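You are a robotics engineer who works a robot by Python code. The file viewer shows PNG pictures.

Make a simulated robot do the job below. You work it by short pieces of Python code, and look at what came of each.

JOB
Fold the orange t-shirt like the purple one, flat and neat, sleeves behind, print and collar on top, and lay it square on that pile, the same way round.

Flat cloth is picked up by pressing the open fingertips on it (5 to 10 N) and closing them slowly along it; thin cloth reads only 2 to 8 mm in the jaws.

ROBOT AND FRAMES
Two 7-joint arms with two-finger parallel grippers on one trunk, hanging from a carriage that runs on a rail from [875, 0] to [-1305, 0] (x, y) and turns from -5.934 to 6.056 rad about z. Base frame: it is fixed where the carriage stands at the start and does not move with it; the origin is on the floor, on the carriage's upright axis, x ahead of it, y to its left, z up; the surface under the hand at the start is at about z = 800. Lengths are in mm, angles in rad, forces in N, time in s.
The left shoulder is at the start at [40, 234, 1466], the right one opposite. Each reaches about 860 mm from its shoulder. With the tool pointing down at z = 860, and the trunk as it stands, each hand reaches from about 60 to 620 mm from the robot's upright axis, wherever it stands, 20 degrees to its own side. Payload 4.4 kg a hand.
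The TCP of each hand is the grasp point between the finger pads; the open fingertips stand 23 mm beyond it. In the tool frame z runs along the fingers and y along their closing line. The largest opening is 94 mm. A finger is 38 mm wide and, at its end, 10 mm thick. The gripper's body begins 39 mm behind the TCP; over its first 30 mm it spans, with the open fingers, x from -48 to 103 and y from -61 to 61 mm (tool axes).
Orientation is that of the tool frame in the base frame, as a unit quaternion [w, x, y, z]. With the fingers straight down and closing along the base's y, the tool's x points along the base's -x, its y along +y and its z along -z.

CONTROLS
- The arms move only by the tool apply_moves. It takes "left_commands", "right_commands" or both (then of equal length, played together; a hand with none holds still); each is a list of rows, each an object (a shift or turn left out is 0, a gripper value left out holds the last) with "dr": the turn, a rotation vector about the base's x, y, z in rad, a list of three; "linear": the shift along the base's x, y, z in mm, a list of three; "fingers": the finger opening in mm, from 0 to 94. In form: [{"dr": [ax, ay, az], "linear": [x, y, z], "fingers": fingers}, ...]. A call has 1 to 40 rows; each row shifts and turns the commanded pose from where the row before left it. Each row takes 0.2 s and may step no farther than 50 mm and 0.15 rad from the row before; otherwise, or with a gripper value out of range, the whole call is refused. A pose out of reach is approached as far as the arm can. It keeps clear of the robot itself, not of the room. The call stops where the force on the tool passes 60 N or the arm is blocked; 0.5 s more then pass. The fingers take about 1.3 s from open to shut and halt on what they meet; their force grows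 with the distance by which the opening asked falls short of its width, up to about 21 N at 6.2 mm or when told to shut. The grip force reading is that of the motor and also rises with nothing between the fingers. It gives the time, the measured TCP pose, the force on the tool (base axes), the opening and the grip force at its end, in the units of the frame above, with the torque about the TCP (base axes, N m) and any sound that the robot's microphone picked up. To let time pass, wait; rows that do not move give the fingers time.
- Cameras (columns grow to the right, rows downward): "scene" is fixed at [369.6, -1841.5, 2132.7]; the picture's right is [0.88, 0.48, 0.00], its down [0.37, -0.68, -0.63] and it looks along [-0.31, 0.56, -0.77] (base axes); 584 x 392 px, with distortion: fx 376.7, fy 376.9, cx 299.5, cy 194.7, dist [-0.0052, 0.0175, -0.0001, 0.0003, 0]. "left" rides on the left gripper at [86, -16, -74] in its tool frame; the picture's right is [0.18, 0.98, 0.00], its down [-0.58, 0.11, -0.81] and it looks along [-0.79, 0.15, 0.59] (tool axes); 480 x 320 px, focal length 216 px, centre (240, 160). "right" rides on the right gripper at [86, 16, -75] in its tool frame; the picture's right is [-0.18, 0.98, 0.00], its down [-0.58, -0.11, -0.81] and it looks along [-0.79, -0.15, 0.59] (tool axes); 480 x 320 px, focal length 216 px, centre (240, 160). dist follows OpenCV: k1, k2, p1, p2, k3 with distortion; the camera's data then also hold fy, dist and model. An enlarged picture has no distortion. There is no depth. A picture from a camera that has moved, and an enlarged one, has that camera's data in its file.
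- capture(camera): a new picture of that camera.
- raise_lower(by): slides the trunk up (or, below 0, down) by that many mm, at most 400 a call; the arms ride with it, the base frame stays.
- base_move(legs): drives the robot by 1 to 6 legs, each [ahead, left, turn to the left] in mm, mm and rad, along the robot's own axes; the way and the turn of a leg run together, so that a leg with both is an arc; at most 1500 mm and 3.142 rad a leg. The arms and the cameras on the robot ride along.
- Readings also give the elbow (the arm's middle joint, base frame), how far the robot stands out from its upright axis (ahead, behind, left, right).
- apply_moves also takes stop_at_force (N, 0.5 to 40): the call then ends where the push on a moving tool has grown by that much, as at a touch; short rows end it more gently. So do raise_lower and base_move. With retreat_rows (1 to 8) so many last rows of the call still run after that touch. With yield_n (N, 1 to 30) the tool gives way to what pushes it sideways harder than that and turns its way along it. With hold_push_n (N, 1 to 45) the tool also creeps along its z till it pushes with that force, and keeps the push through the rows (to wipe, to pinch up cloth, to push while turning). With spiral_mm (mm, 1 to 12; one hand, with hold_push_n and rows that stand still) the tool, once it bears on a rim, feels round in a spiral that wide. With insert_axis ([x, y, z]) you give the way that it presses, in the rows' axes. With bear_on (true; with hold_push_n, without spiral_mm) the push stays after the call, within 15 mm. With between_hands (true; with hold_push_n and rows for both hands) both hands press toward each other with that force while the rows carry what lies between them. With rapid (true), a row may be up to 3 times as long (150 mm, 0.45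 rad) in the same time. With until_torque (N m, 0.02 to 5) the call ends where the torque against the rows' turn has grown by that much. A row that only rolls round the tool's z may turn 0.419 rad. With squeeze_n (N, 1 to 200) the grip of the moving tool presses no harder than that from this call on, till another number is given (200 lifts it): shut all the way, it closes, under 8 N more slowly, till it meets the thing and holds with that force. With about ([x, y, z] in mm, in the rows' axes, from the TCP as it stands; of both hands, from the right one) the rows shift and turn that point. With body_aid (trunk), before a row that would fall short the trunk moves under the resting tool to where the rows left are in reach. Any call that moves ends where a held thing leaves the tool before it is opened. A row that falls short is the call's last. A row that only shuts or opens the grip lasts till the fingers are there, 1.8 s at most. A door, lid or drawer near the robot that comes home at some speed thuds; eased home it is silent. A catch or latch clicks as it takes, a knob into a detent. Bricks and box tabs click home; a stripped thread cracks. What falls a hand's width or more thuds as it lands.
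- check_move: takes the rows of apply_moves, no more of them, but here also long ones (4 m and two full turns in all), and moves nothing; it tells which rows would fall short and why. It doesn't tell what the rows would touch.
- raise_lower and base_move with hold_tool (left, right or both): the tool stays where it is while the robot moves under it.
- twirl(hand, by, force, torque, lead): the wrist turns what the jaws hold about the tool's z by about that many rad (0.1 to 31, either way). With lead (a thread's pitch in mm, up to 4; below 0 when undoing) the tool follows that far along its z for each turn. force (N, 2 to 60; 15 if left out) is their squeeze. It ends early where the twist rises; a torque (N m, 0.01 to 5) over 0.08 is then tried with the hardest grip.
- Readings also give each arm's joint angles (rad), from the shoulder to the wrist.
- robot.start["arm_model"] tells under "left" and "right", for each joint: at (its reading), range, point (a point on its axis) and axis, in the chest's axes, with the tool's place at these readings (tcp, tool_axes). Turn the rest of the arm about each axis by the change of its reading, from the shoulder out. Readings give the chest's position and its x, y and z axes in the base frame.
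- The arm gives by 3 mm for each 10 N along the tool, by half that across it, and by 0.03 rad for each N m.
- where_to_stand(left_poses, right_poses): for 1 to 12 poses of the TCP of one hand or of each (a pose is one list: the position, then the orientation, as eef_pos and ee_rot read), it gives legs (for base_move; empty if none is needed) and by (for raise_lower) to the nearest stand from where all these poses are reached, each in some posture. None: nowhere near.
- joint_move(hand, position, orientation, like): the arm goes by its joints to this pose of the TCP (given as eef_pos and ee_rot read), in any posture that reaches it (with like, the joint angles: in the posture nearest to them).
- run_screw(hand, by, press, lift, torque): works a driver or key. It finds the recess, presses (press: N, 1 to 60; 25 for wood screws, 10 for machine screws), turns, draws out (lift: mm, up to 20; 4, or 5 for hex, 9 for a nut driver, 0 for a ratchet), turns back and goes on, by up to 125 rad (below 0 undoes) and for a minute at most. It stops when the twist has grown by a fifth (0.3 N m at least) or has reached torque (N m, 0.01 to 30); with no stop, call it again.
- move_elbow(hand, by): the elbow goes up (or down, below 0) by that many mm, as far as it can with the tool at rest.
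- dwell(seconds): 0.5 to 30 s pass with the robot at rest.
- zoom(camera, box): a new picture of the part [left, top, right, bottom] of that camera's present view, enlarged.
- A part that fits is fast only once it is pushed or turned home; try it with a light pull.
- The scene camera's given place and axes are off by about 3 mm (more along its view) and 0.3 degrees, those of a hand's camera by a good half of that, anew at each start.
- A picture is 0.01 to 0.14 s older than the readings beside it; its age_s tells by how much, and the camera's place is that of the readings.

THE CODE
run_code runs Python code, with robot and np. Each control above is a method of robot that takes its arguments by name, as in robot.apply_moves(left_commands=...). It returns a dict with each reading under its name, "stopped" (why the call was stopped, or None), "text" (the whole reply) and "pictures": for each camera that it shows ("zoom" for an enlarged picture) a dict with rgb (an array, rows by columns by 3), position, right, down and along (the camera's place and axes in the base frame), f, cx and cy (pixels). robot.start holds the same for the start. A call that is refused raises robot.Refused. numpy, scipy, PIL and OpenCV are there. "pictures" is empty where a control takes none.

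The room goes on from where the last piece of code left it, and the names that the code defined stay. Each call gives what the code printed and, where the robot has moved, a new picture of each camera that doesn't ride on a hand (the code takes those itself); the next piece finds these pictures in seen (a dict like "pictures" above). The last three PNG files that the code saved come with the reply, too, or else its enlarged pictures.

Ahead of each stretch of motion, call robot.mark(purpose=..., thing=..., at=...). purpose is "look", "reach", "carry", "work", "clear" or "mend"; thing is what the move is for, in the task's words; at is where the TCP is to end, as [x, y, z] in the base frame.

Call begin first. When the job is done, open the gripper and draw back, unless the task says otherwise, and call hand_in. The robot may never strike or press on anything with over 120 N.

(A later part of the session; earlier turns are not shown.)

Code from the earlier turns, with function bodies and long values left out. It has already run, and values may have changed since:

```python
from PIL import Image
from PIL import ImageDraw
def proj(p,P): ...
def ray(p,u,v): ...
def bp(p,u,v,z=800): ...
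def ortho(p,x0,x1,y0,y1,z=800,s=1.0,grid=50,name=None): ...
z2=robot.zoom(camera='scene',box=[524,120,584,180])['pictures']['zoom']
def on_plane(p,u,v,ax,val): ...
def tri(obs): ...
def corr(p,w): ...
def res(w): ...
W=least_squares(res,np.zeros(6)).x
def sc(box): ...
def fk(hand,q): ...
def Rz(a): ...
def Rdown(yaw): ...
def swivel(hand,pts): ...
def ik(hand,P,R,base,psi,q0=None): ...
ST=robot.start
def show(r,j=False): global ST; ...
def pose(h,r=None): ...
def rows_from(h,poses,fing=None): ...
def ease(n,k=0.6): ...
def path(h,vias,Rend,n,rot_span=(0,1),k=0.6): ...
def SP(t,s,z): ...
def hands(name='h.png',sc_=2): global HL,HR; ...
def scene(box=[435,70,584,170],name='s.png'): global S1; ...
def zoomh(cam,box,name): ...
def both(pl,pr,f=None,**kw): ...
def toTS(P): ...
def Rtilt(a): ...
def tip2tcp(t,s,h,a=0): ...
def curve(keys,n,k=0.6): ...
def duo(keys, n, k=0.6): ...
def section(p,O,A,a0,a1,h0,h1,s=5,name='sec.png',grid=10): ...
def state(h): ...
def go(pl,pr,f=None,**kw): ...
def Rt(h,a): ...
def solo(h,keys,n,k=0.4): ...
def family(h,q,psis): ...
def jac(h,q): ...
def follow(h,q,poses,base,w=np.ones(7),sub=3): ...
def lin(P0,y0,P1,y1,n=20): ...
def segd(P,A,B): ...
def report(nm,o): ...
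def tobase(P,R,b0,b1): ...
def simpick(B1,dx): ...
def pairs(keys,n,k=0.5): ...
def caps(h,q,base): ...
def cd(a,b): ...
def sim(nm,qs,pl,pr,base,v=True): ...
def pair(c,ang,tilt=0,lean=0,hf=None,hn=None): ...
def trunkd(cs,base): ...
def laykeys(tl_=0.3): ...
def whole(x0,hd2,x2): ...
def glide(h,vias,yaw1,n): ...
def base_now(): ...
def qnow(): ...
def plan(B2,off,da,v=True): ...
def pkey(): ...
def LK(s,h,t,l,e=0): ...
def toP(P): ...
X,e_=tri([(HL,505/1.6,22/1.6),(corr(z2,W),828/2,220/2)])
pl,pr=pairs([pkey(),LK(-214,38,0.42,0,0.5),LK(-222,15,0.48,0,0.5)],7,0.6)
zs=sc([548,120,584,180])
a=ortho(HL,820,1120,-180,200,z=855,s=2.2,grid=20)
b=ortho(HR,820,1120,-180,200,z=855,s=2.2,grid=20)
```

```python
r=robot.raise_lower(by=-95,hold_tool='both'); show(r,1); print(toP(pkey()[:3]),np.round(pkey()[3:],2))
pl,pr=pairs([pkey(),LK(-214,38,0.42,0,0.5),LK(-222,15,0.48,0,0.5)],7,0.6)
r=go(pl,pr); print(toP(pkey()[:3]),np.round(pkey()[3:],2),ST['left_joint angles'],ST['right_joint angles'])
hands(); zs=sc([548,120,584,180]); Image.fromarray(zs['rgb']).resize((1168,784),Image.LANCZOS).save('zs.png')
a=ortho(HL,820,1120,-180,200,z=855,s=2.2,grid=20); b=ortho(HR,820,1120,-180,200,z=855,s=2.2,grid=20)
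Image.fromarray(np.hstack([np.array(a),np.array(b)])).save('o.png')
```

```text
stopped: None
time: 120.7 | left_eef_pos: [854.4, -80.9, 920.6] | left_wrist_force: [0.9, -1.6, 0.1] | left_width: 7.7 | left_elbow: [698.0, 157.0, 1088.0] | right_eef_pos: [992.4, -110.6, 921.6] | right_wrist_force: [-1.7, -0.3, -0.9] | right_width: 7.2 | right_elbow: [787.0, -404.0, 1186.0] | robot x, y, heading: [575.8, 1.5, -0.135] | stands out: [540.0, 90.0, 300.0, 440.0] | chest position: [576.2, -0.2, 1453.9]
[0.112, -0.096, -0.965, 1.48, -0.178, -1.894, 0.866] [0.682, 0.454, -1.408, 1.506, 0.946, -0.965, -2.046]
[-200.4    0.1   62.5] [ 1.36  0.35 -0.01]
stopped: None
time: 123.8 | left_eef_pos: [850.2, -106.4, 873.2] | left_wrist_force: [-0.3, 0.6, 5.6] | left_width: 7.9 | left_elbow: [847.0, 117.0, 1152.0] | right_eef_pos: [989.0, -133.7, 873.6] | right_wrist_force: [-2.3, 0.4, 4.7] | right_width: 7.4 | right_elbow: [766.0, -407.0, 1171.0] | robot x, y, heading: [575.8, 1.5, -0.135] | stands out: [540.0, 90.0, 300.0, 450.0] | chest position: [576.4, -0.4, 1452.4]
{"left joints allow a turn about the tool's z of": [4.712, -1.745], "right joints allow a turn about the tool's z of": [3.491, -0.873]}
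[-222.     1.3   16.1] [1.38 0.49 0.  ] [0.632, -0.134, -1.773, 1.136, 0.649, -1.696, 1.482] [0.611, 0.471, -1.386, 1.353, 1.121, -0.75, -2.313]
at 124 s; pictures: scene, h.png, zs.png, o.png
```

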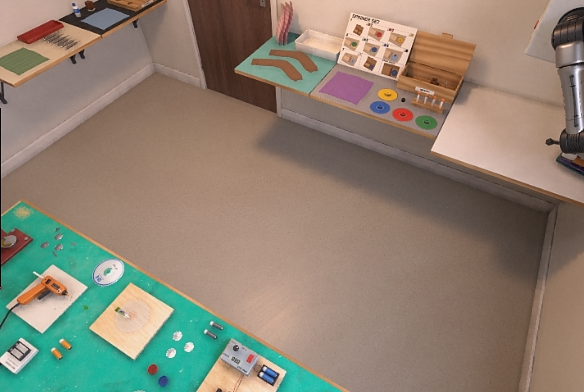

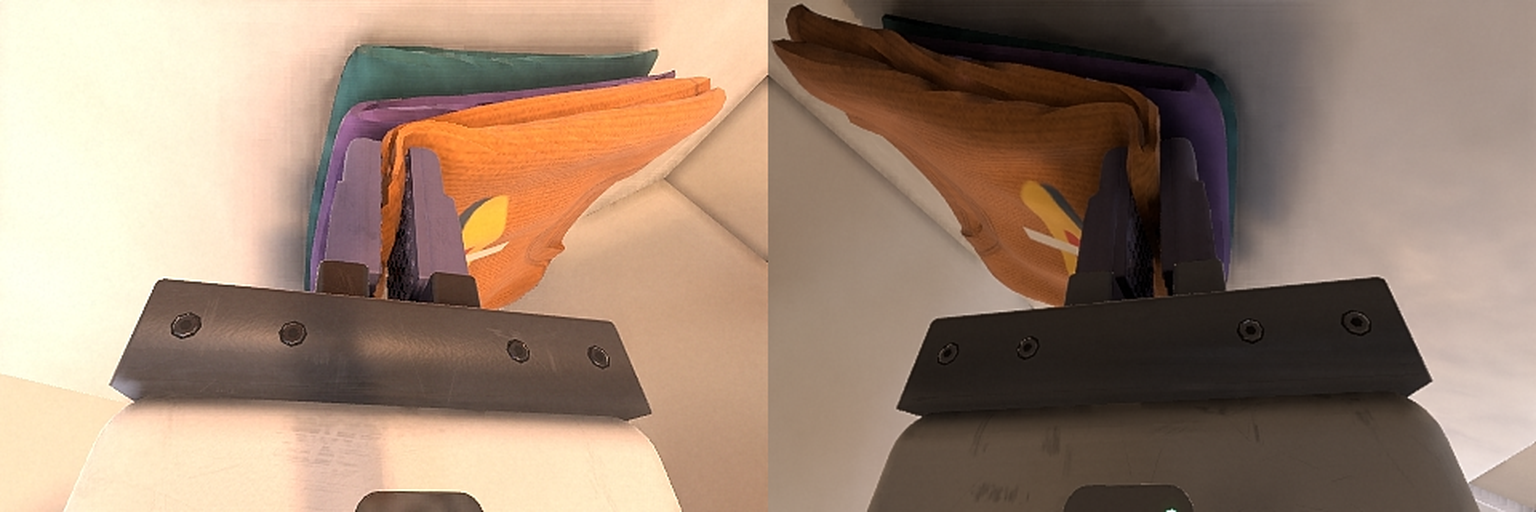

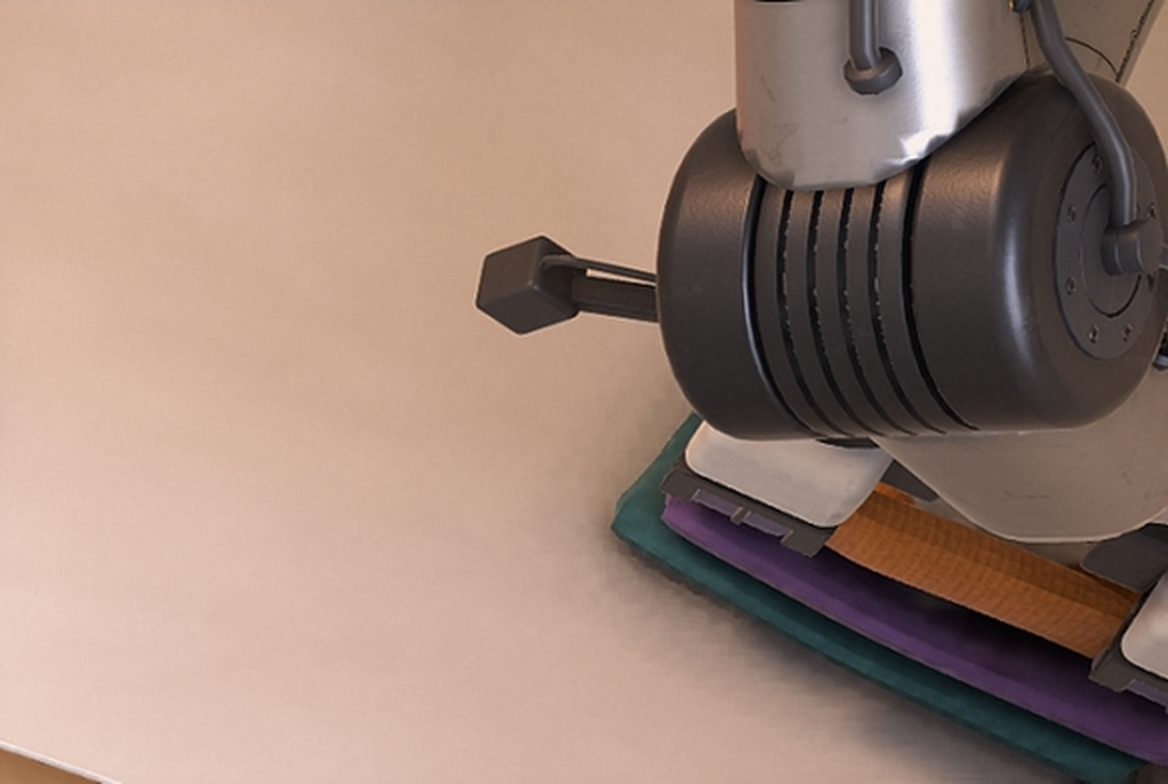

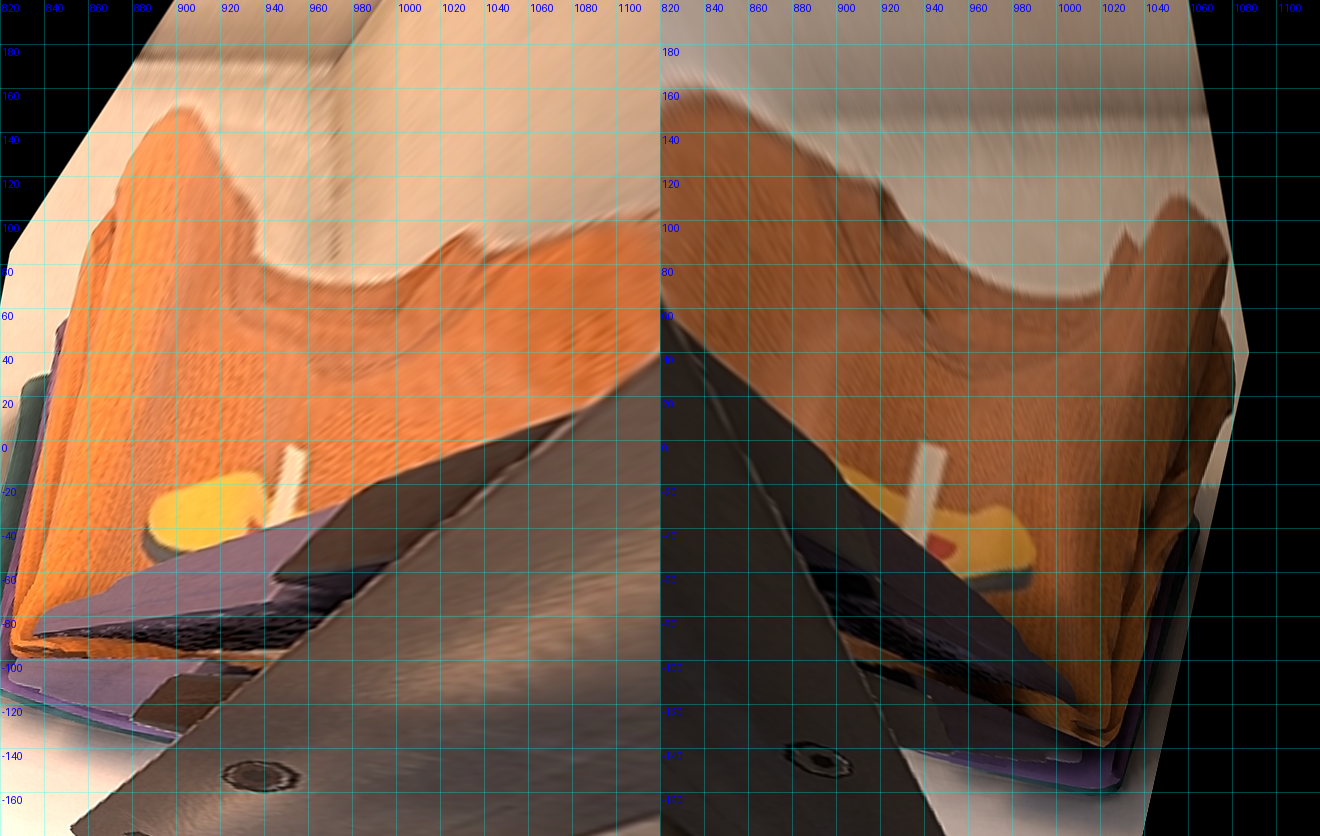

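```python
robot.mark(purpose='clear',thing='orange t-shirt, on the pile',at=[912,-180,990])
pl,pr=pairs([pkey(),LK(-222,20,0.48,0,1)],1); pl=pl*4; pr=pr*4
pl2,pr2=pairs([LK(-222,20,0.48,0,1),LK(-238,27,0.42,0,1),LK(-254,46,0.3,0,1),LK(-262,130,0.0,0,1)],11,0.5)
f=[None,22,22,22]+[None]*5+[30,40,50,60,70,70]
r=go(pl+pl2,pr+pr2,f); print(toP(pkey()[:3]),np.round(pkey()[3:],2),ST['left_joint angles'],ST['right_joint angles'])
hands(); zs=sc([548,120,584,180]); Image.fromarray(zs['rgb']).resize((1168,784),Image.LANCZOS).save('zs.png')
a=ortho(HL,800,1100,-180,200,z=858,s=2.2,grid=20); b=ortho(HR,800,1100,-180,200,z=858,s=2.2,grid=20)
Image.fromarray(np.hstack([np.array(a),np.array(b)])).save('o.png')
```

```text
stopped: None
time: 127.7 | left_eef_pos: [844.0, -134.1, 989.3] | left_wrist_force: [-0.1, -0.7, 0.1] | left_width: 70.3 | left_elbow: [889.0, 189.0, 1166.0] | right_eef_pos: [981.1, -162.9, 988.7] | right_wrist_force: [-0.1, 0.2, 0.9] | right_width: 70.1 | right_elbow: [812.0, -431.0, 1225.0] | robot x, y, heading: [575.8, 1.5, -0.135] | stands out: [540.0, 90.0, 300.0, 460.0] | chest position: [576.1, -0.2, 1452.5]
{"left joints allow a turn about the tool's z of": [5.061, -2.094], "right joints allow a turn about the tool's z of": [4.014, -1.396]}
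[-262.1    0.   129. ] [ 1.36 -0.    0.  ] [0.707, 0.075, -1.599, 1.705, 0.703, -1.599, 1.571] [0.829, 0.522, -1.466, 1.717, 0.897, -1.407, -1.852]
at 128 s; pictures: scene, h.png, zs.png, o.png
```

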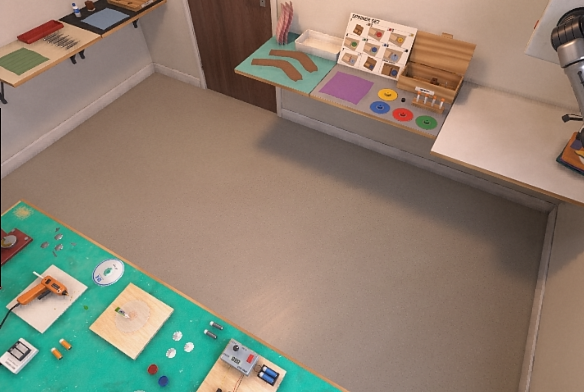

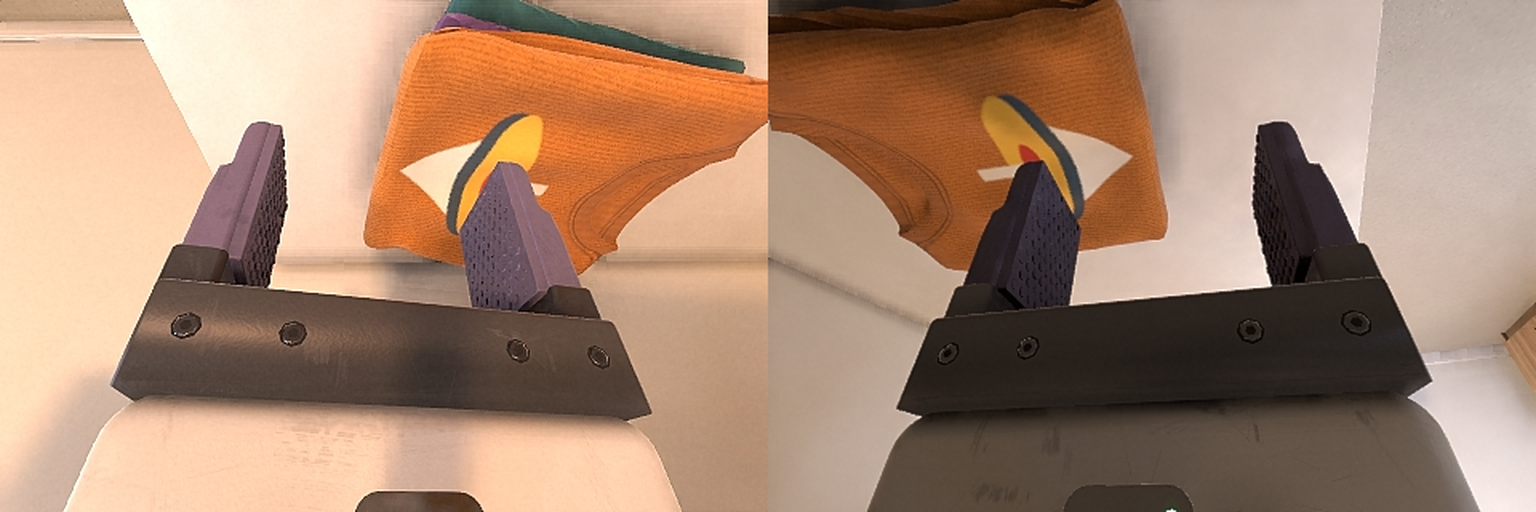

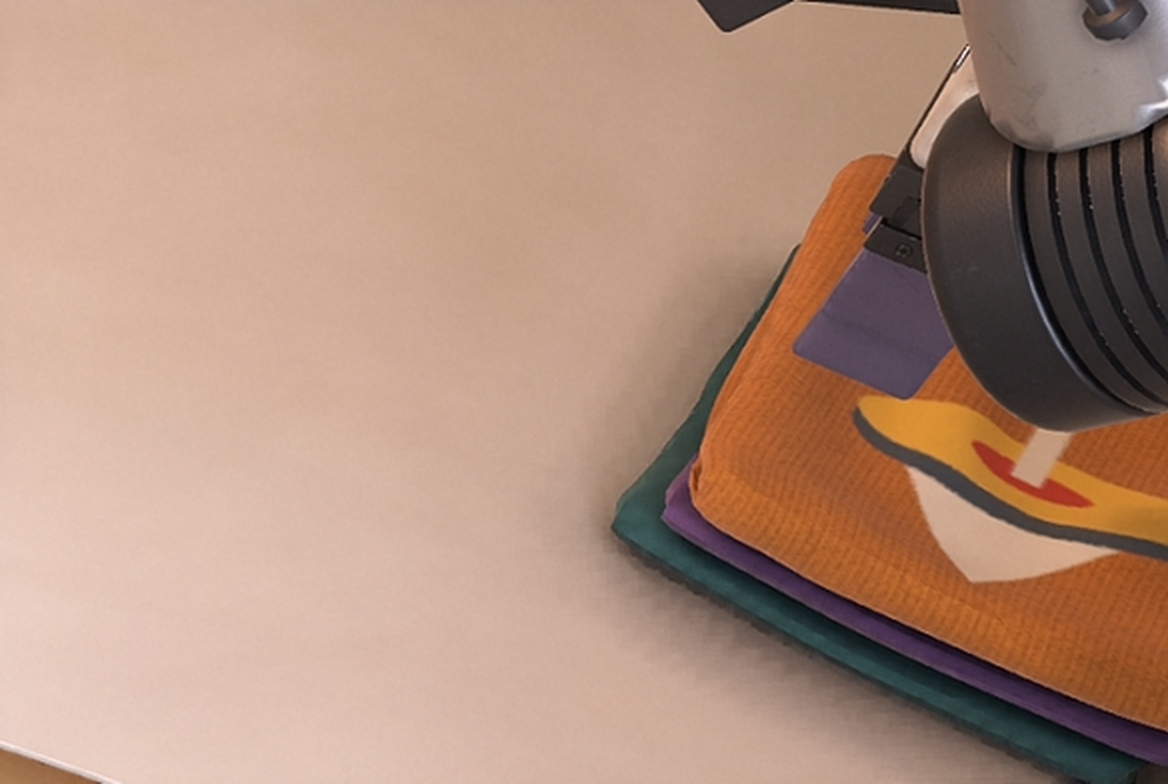

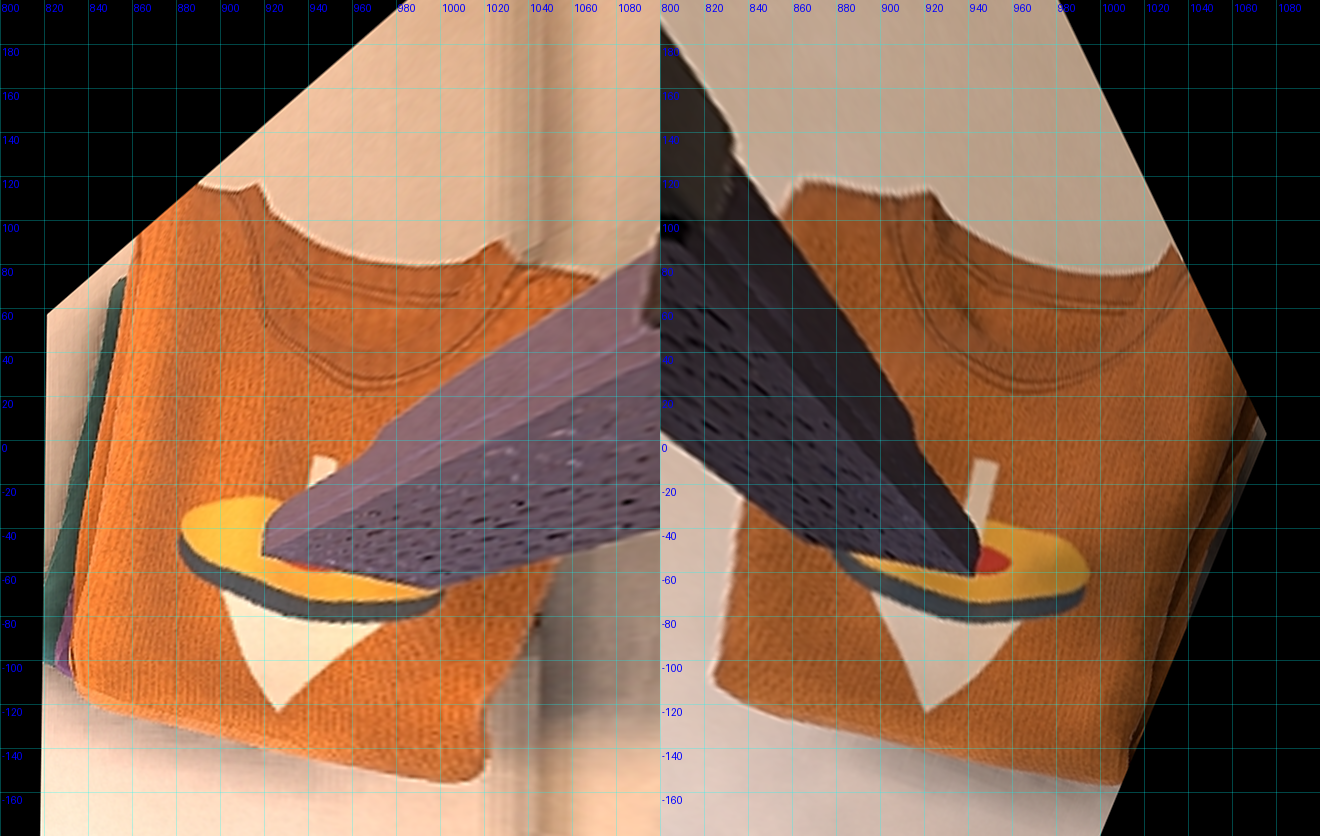

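```python
zl_=zoomh('left',[210,0,480,180],'zl.png'); zr_=zoomh('right',[0,0,270,180],'zr.png')
k=zl_['rgb'].shape[1]/960
for nm,a,b in [('print tip',(401,172),(1133-768,156)),('near collar tip',(737,156),(900-768,233)),('far fold corner',(368,243),(1112-768,2)),('near fold corner',(418,38),(1166-768,232))]:
    X,e_=tri([(HL,a[0]/1.6,a[1]/1.6),(HR,b[0]/1.6,b[1]/1.6)]); print(nm,toP(X),e_)
# plane-sweep on edges of the picture (print, seams, weave)
from scipy import ndimage as ndi
def feat(p,zv):
    im=np.array(ortho(p,820,1080,-160,130,z=zv,s=1.5,grid=0)).astype(float); g=np.log(im.mean(2)+5)
    return ndi.gaussian_filter(g,1.2)-ndi.gaussian_filter(g,5), (im[...,0]>im[...,2]*1.15)&(im.sum(2)>30)
zsw=np.arange(840,885,1.5); sc_=[]
for zv in zsw:
    a,ma=feat(zl_,zv); b,mb=feat(zr_,zv); m=ndi.binary_erosion(ma&mb,iterations=6)*1.0
    num=ndi.gaussian_filter(a*b*m,9); den=np.sqrt(ndi.gaussian_filter(a*a*m,9)*ndi.gaussian_filter(b*b*m,9))+1e-6
    sc_.append(num/den*(ndi.gaussian_filter(m,9)>0.5))
sc_=np.array(sc_); best=zsw[sc_.argmax(0)]; conf=sc_.max(0)
for iy in range(15,best.shape[0],30):
    print('%5d'%(130-iy/1.5),' '.join(('%3d'%(best[iy,ix]-837) if conf[iy,ix]>0.55 else '  .') for ix in range(15,best.shape[1],22)))
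```

```text
print tip [-236.    -0.2   25.8] [array([-1.4, -0.4]), array([-1.5,  0.4])]
near collar tip [  4.7 -53.7  15.3] [array([-2.1, -1.3]), array([-1.4,  1.1])]
far fold corner [-246.7   90.5   23.3] [array([-1.2, -0.3]), array([-2.2,  0.6])]
near fold corner [-246.6  -88.4   24.4] [array([-1. , -0.3]), array([-0.6,  0.1])]
  120   .   .   .   .   .   .   .  18  16   .   .   3  30   .   .   .   .   .
  100   .   .   .   .   .   .   .  18  18  19   .   3   6   .   .   .   .   .
   80   .   .   .   .   .   .   .   .  18  22   .   .   4   .   .   .   .   .
   60   .   .   .   .   .   .   .   .   .   .   .   .   .   .   .   .   .   .
   40   .   .   .   .   .   .   .   .   .   .   .  18  18   .   .   .   .   .
   20   .   .   .   .   .   .   .   .  27   .   .   .   .   .   .   .   .   .
    0   .   .   .   .   .   .   .   .  21   .   .   .   .   .   .   .   .   .
  -20   .   .   .   .   .   .   .   .   .   .   .   .   .   .   .   .   .   .
  -40   .   .   .   .   .   .   .   .   .   .   .   .   .   .   .   .   .   .
  -60   .   .   .   .   .   .   .   .  15   .   .   .   .   .   .   .   .   .
  -80   .   .   .   .   .  24   .   9   .   .   .  25   .   .   .   .   .   .
 -100   .   .   .   .   .  22  22  21  21  24   .   .   .   .   .   .   .   .
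 -120   .   .   .   .   .   .  24  22  21   .   .   .   .   .   .   .   .   .
 -140  25   .   .   .   .   .   .   .   .   .   .   .   .   .   .   .   .   .
at 128 s; pictures: zl.png, zr.png
```

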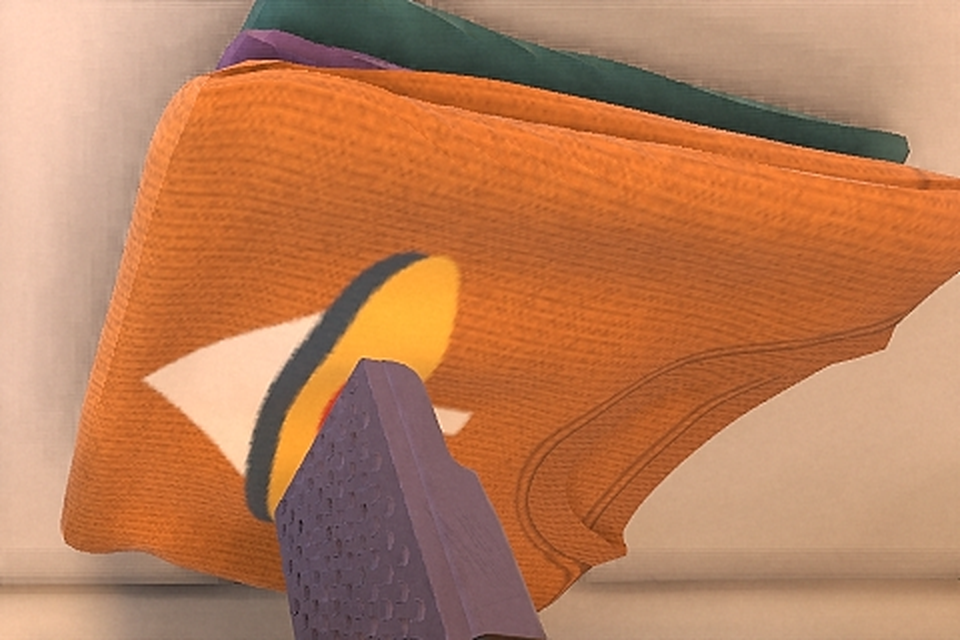

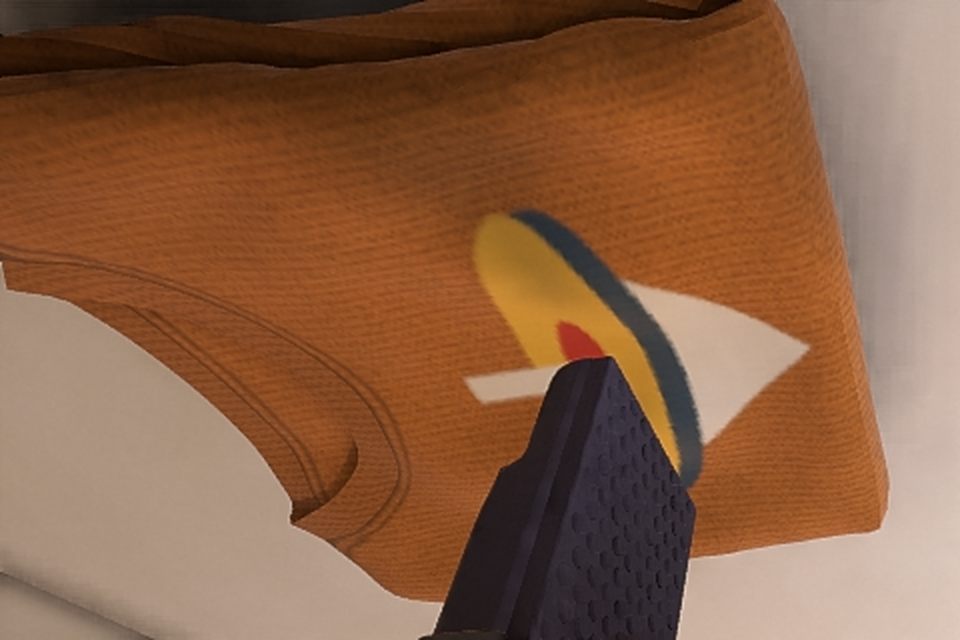

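```python
robot.mark(purpose='clear',thing='orange t-shirt, on the pile',at=[890,-170,1125])
pl,pr=pairs([pkey(),LK(-275,175,0,0,-15)],4,0.6)
r=go(pl,pr,[94]*4)
r=robot.raise_lower(by=90); show(r)
hands(); zs=sc([524,120,584,180]); Image.fromarray(zs['rgb']).resize((1168,784),Image.LANCZOS).save('zs.png')
now=robot.capture(camera='scene')['pictures']['scene']['rgb']; first=robot.start['pictures']['scene']['rgb']
Image.fromarray(np.hstack([first[0:220,300:584],now[0:220,300:584]])).resize((1420,550),Image.LANCZOS).save('cmp.png')
```

```text
stopped: None
time: 129.0 | left_eef_pos: [826.4, -144.1, 1034.8] | left_wrist_force: [0.4, -1.0, 0.0] | left_width: 94.1 | left_elbow: [892.0, 175.0, 1171.0] | right_eef_pos: [964.1, -172.1, 1035.2] | right_wrist_force: [-0.4, -0.2, 0.5] | right_width: 94.1 | right_elbow: [807.0, -455.0, 1243.0] | robot x, y, heading: [575.8, 1.5, -0.135] | stands out: [520.0, 90.0, 300.0, 490.0] | chest position: [576.2, -0.2, 1452.5]
{"left joints allow a turn about the tool's z of": [5.236, -2.094], "right joints allow a turn about the tool's z of": [3.84, -1.396]}
stopped: None
time: 130.7 | left_eef_pos: [826.0, -143.9, 1123.6] | left_wrist_force: [-0.7, -1.8, 1.5] | left_width: 94.1 | left_elbow: [894.0, 175.0, 1262.0] | right_eef_pos: [964.4, -171.7, 1123.8] | right_wrist_force: [-1.0, -0.1, -1.5] | right_width: 94.1 | right_elbow: [807.0, -455.0, 1333.0] | robot x, y, heading: [575.7, 1.5, -0.135] | stands out: [520.0, 90.0, 300.0, 490.0] | chest position: [576.1, -0.2, 1542.1]
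at 131 s; pictures: scene, h.png, zs.png, cmp.png
```

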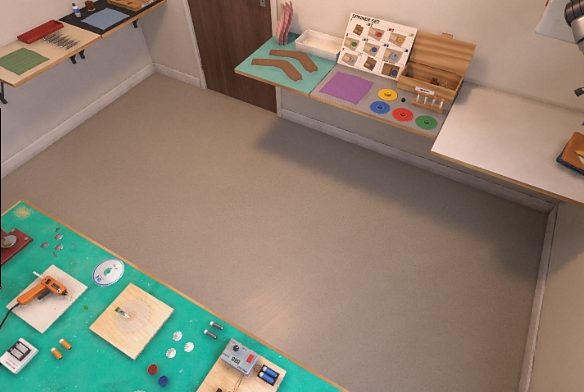

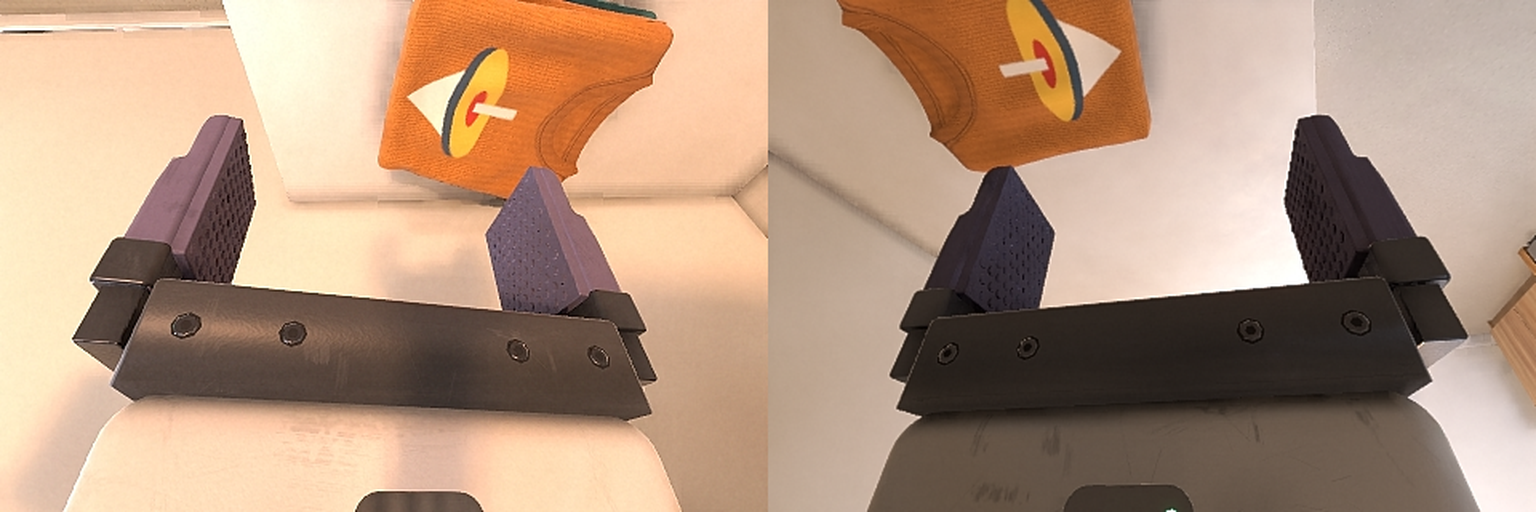

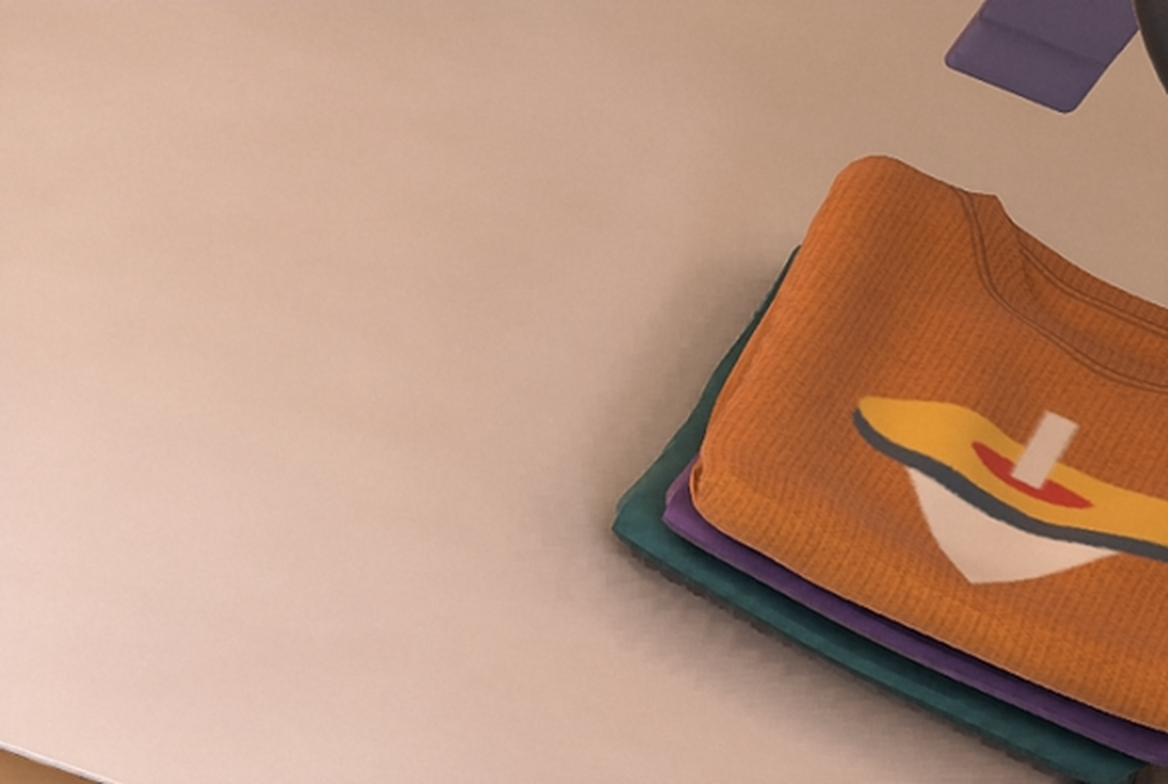

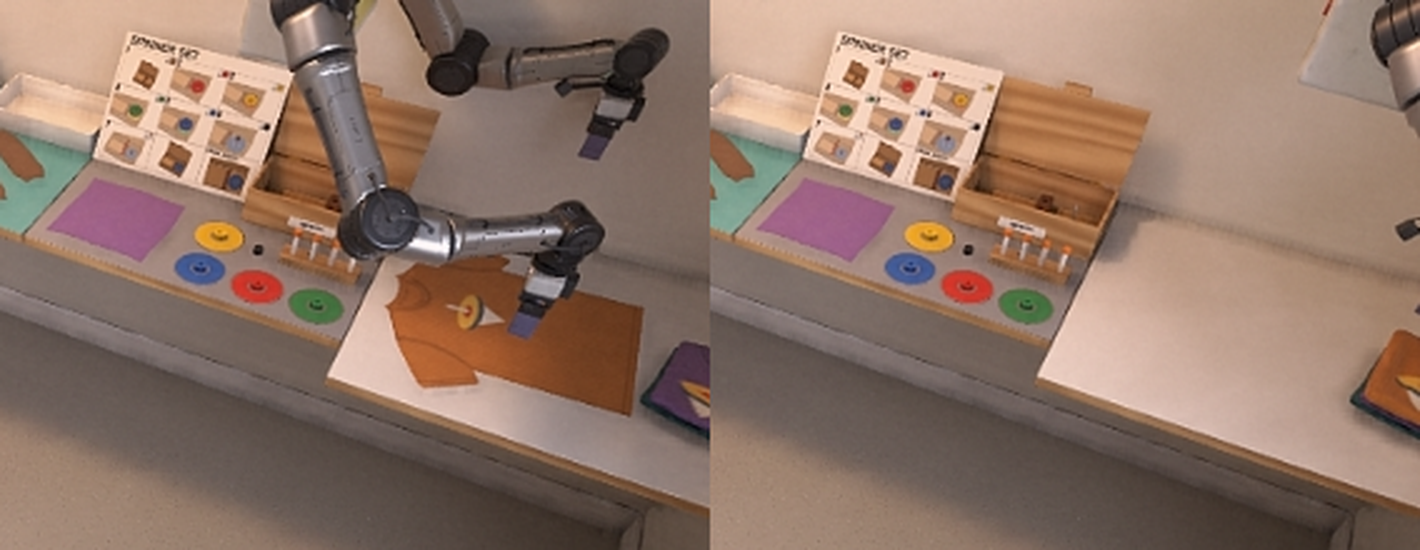

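```python
zl_=zoomh('left',[215,0,440,150],'zl.png'); zr_=zoomh('right',[30,0,255,150],'zr.png')
for nm,a,b in [('near shoulder',(672,28),(968-768,168)),('near collar tip',(653,82),(931-768,135)),('stick top',(516,116),(1000-768,71)),('print tip',(407,97),(1121-768,52))]:
    X,e_=tri([(HL,a[0]/1.6,a[1]/1.6),(HR,b[0]/1.6,b[1]/1.6)]); print(nm,toP(X),e_)
X,e_=tri([(HL,672/1.6,30/1.6),(zs,880/2,156/2)]); print('shoulder via scene',toP(X),e_)
I=ortho(zl_,790,1110,-190,170,z=859,s=2.5,grid=0); d=ImageDraw.Draw(I)
pp=[(834,-97),(872,103),(920,117),(1022,96),(1061,65),(1018,-135),(924,-126),(834,-97)]
d.line([((x-790)*2.5,(170-y)*2.5) for x,y in pp],fill=(120,0,255),width=2); I.save('o.png')
```

```text
near shoulder [-16.9 -99.7  19.6] [array([1.1, 0.5]), array([ 0.7, -0.4])]
near collar tip [  5.1 -53.9  14.2] [array([-1. , -0.5]), array([-0.9,  0.5])]
stick top [-115.6    1.5   21.5] [array([-0.8, -0.3]), array([-0.8,  0.4])]
print tip [-235.6   -0.6   26.3] [array([-0.7, -0.2]), array([-0.8,  0.2])]
shoulder via scene [-24.4 -97.2  30.3] [array([-1.3,  3.3]), array([-6.2, -0.2])]
at 131 s; pictures: zl.png, zr.png, o.png
```

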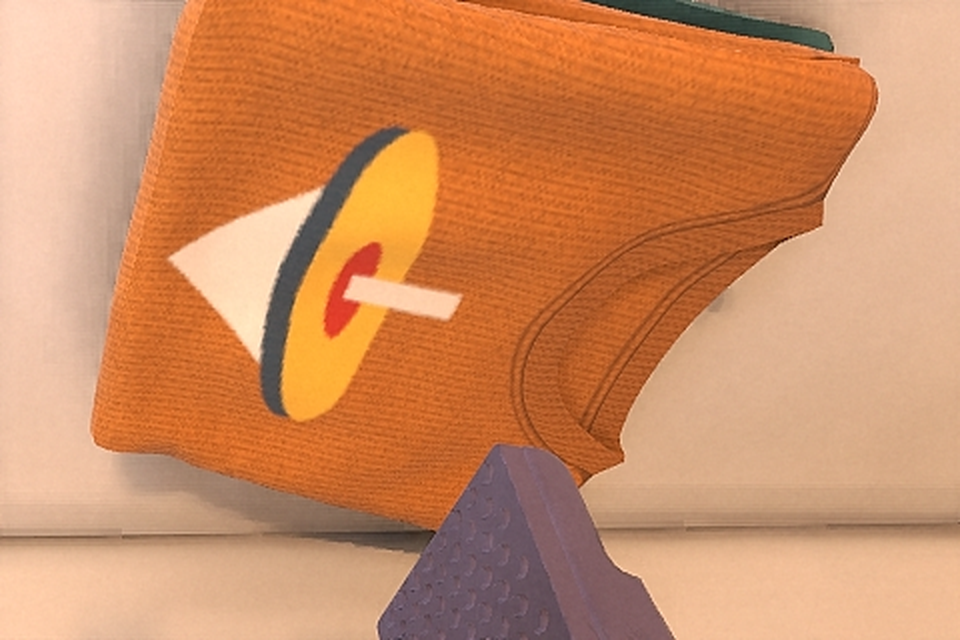

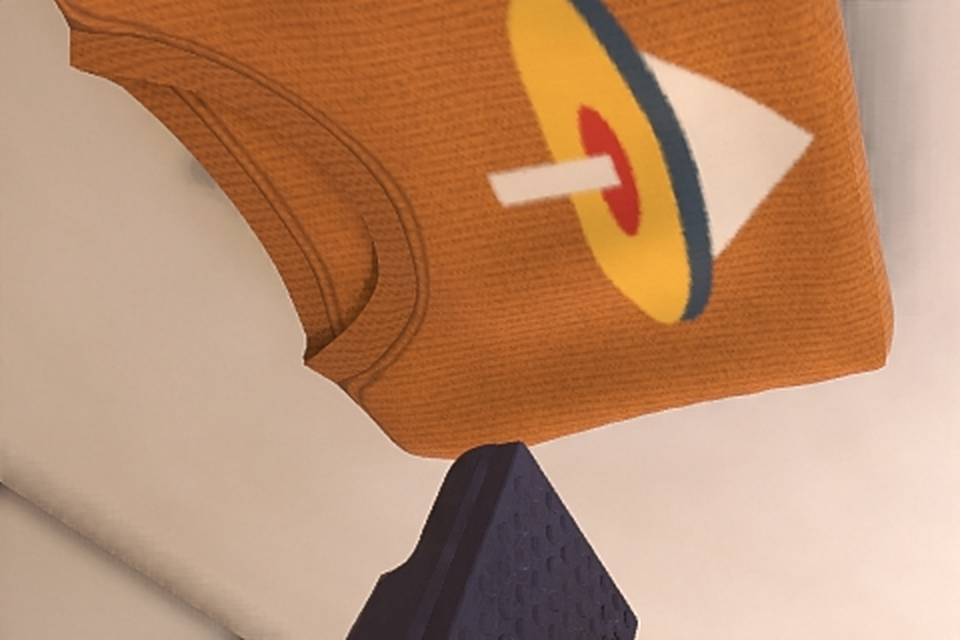

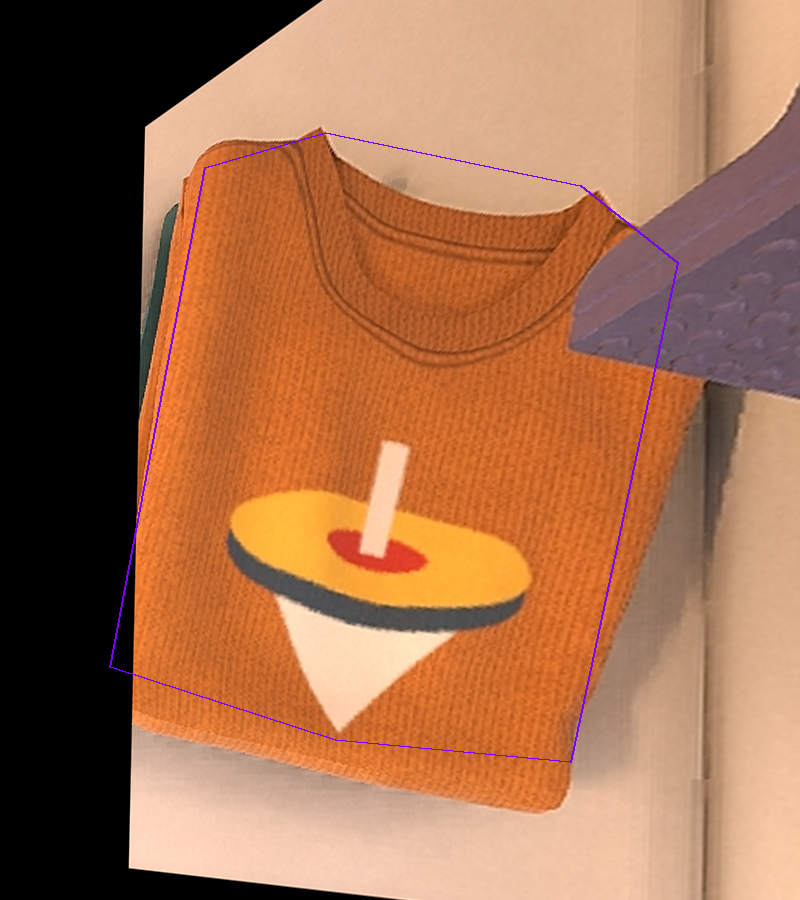

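Request:
hand_in()

```text
Handed in.
```

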